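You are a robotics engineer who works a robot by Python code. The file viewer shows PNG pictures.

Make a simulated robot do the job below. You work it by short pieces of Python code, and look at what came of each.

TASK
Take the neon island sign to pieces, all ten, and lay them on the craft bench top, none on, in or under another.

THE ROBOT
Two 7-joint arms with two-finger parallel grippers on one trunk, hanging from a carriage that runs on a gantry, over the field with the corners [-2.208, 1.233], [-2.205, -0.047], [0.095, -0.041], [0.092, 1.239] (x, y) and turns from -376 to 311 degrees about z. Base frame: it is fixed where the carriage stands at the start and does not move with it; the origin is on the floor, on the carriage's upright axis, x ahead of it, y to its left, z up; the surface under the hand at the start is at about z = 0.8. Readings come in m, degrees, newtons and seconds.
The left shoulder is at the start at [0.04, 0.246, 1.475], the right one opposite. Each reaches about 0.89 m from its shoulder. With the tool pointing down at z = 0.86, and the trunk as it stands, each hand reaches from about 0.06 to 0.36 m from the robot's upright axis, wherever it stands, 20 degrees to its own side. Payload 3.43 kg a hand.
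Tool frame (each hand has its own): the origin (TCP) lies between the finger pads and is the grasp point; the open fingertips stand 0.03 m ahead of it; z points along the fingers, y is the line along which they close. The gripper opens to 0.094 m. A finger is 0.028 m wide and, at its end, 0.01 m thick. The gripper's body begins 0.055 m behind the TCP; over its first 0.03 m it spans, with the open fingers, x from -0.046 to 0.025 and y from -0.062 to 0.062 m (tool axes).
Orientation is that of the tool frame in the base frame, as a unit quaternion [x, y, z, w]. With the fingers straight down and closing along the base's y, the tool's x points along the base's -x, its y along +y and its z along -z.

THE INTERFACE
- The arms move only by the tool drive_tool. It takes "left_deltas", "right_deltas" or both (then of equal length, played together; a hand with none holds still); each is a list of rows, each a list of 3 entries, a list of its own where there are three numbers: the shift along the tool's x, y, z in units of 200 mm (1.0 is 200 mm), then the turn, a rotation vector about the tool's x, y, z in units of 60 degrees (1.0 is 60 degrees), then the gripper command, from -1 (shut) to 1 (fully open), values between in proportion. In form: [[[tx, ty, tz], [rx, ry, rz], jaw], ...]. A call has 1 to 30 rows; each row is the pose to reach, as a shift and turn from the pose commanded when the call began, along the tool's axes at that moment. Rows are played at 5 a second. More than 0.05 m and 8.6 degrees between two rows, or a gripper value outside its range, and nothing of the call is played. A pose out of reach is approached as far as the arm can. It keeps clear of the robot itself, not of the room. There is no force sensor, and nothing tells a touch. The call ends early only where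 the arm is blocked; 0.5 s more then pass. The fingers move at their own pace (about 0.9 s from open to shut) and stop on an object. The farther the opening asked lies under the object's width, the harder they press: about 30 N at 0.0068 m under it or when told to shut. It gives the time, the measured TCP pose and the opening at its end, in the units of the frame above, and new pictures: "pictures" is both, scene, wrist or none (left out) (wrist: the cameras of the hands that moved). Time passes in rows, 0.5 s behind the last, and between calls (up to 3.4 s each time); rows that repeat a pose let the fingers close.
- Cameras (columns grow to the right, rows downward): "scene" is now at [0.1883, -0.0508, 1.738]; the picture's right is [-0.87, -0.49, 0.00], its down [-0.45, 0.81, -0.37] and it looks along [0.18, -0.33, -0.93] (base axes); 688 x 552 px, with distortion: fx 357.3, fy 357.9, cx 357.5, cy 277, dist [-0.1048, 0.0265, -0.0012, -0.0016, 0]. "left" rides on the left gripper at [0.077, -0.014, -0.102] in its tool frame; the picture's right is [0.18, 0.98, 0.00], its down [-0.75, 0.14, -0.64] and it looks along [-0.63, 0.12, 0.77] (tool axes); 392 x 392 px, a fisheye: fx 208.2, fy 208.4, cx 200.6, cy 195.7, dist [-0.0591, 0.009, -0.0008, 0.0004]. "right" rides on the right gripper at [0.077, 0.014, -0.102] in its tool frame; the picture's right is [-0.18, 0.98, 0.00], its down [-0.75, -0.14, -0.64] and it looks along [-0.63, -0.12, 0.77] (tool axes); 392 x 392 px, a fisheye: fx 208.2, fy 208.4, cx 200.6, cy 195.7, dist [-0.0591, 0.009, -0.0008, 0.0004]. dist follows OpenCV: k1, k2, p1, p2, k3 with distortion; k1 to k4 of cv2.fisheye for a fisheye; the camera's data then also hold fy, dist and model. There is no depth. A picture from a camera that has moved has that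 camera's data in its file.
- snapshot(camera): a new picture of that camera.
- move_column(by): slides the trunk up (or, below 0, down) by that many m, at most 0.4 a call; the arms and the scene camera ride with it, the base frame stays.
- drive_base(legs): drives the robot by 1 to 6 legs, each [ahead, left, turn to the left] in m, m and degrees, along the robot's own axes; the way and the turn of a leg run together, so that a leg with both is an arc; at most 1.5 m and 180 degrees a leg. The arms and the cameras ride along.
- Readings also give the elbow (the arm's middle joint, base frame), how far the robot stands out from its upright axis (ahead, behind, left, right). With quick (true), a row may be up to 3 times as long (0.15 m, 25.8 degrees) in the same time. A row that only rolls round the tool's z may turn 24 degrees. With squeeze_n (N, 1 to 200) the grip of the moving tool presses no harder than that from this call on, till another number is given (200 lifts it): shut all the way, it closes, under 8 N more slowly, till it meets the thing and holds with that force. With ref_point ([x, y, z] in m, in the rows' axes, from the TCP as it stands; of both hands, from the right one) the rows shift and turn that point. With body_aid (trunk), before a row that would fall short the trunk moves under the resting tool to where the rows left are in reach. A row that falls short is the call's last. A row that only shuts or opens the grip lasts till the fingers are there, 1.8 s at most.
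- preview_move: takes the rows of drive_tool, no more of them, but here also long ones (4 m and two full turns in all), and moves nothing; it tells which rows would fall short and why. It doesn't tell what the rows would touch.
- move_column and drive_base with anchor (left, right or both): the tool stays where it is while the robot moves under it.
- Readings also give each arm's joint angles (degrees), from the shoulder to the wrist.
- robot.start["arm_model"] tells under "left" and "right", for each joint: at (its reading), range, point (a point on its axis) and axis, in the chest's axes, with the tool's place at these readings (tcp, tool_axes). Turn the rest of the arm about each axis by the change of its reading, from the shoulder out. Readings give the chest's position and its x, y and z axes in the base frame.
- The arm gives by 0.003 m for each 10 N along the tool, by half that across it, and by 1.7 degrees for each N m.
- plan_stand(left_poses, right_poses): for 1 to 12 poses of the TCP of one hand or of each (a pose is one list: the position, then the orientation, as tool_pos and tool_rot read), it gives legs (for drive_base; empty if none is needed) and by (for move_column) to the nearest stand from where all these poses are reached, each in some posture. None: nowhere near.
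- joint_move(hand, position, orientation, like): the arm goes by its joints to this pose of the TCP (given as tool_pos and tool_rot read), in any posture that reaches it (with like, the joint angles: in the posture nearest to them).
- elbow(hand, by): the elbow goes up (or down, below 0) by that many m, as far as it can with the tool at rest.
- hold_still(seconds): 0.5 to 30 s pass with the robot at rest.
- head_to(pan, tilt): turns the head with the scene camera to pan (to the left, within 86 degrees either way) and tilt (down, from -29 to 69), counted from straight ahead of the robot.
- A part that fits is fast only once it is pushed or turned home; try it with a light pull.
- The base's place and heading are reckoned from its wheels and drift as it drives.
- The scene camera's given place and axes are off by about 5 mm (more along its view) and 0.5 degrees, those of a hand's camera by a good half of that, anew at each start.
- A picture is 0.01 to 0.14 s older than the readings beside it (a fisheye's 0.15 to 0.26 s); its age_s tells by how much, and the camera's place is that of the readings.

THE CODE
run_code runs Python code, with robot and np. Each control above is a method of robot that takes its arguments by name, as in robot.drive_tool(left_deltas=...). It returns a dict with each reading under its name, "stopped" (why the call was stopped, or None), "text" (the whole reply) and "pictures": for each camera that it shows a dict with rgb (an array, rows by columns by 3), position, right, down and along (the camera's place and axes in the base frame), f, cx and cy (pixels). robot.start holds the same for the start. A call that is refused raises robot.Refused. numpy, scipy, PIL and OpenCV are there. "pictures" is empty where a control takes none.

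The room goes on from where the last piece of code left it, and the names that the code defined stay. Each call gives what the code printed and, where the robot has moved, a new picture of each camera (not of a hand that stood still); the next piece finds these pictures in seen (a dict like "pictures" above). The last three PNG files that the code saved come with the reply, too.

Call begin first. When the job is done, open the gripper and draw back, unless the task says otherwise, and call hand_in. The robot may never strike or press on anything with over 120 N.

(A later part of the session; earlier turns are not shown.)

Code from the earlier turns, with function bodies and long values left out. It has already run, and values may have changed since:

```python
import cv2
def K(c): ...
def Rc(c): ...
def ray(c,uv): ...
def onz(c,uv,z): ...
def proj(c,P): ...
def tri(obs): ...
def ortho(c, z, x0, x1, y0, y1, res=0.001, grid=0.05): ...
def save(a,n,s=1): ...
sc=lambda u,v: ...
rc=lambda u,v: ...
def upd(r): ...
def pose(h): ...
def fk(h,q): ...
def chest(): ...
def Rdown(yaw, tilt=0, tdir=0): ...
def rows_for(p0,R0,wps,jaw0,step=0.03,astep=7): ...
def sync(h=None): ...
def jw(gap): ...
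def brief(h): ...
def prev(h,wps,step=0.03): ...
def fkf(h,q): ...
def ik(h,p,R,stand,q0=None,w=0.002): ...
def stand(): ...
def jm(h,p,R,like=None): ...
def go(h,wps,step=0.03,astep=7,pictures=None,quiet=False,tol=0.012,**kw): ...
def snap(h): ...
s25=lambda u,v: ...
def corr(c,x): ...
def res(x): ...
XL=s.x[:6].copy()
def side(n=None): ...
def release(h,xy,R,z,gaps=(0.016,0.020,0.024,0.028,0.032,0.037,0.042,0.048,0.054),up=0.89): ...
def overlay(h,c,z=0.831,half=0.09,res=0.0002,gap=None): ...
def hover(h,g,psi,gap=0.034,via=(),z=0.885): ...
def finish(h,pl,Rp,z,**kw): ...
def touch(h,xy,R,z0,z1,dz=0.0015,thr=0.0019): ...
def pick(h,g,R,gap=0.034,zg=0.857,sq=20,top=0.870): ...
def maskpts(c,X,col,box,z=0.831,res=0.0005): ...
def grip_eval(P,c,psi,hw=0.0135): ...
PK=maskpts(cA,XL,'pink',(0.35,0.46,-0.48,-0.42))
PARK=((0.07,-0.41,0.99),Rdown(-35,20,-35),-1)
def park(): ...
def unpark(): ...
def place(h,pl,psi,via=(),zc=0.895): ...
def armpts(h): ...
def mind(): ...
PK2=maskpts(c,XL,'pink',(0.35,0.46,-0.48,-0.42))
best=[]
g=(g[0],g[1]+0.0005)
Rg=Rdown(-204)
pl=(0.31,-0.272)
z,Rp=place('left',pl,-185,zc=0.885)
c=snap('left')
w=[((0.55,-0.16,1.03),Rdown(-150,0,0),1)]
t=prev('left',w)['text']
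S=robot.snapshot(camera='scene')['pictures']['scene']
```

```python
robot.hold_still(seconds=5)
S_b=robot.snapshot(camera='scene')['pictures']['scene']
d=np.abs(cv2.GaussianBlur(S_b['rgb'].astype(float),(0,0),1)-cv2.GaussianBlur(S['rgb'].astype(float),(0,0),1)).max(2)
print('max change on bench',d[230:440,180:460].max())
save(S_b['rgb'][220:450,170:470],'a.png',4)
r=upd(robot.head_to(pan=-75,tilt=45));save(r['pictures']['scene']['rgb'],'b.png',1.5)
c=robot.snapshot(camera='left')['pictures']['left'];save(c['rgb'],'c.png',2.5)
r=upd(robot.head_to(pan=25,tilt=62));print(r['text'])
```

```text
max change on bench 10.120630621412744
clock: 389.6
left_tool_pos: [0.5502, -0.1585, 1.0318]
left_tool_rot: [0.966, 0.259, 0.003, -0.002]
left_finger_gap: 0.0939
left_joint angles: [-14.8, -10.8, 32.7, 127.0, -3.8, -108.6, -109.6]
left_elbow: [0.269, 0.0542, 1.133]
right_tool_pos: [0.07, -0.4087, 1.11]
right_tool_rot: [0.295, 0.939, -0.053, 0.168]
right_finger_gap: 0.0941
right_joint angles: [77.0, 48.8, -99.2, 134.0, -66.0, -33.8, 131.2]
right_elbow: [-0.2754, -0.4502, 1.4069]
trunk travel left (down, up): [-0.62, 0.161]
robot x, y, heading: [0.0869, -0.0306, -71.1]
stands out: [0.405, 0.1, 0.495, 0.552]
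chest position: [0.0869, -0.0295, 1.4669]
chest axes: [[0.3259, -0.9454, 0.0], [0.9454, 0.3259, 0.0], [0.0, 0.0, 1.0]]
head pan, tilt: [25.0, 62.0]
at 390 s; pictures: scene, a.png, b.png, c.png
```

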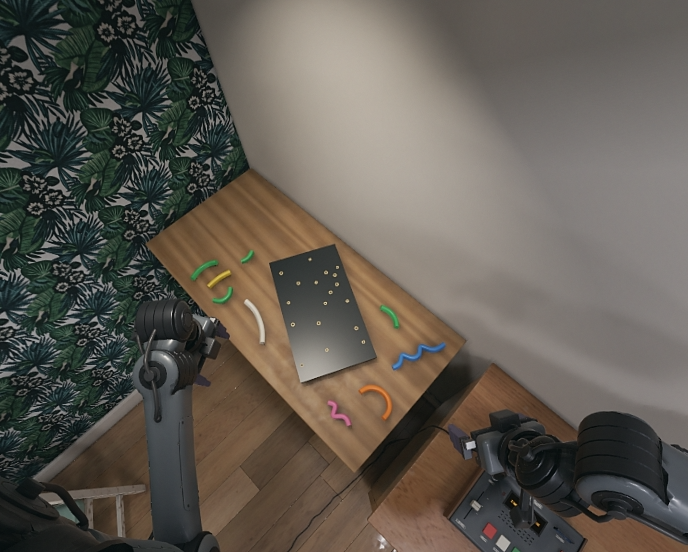

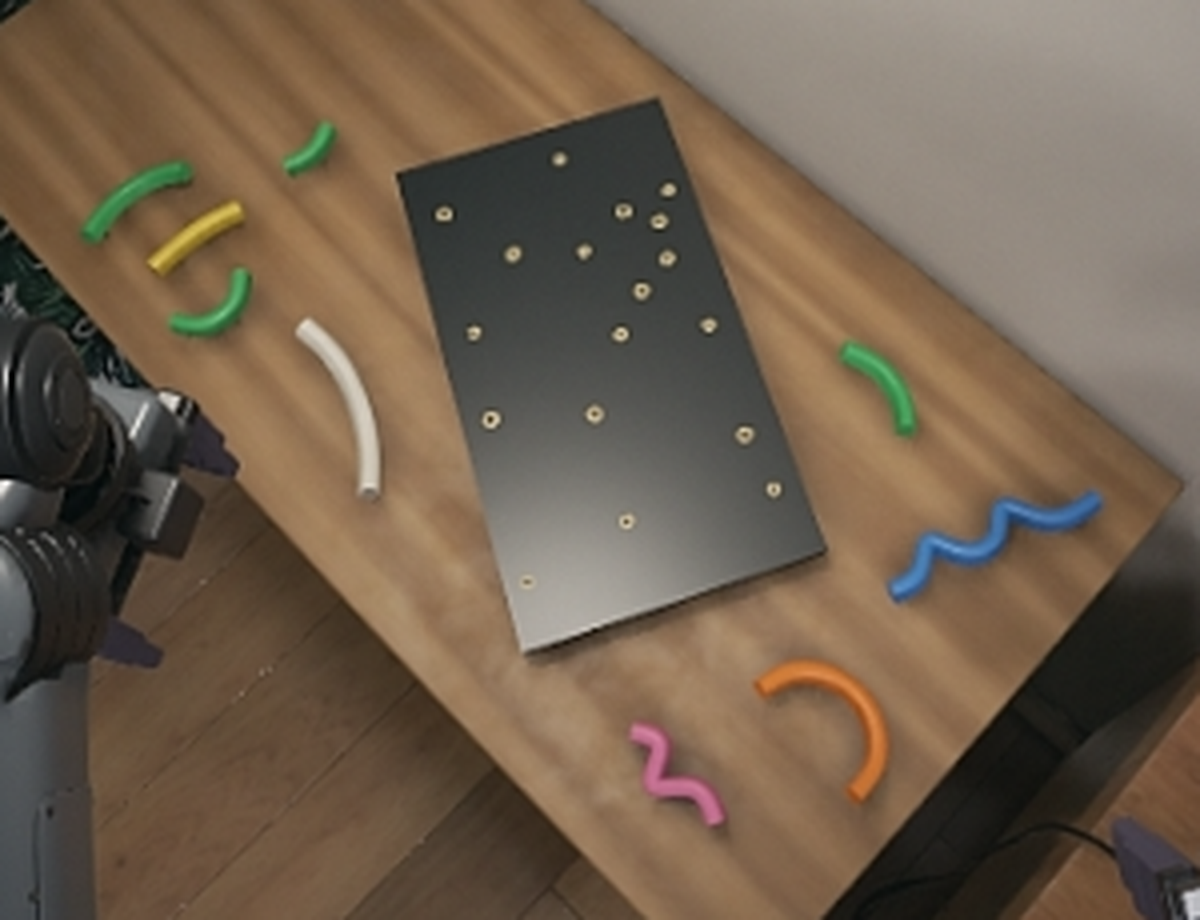

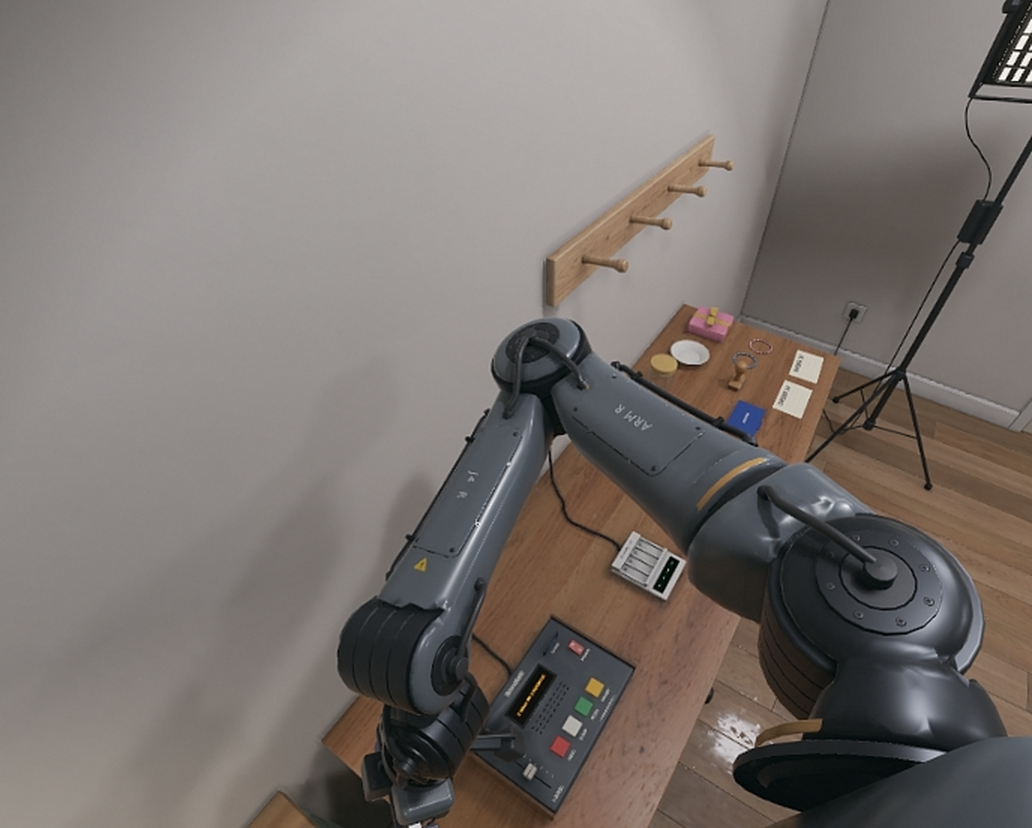

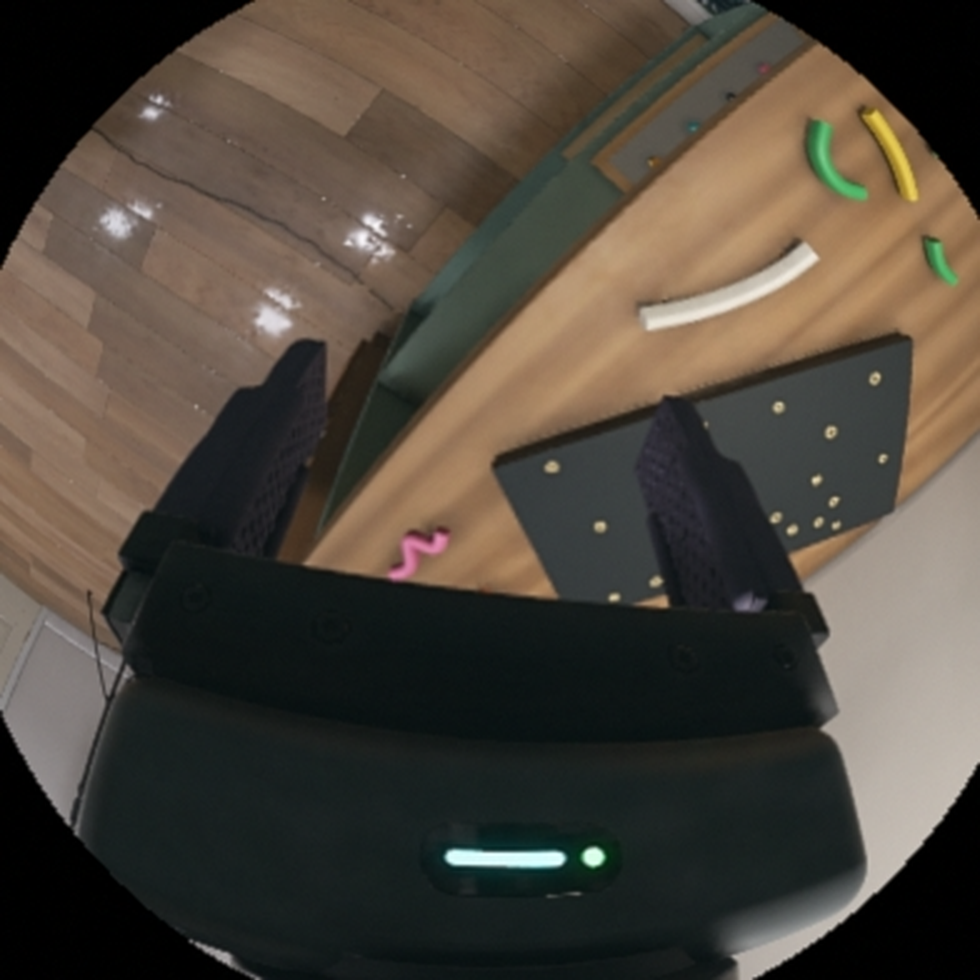

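Request:
hand_in()

```text
Handed in.
```

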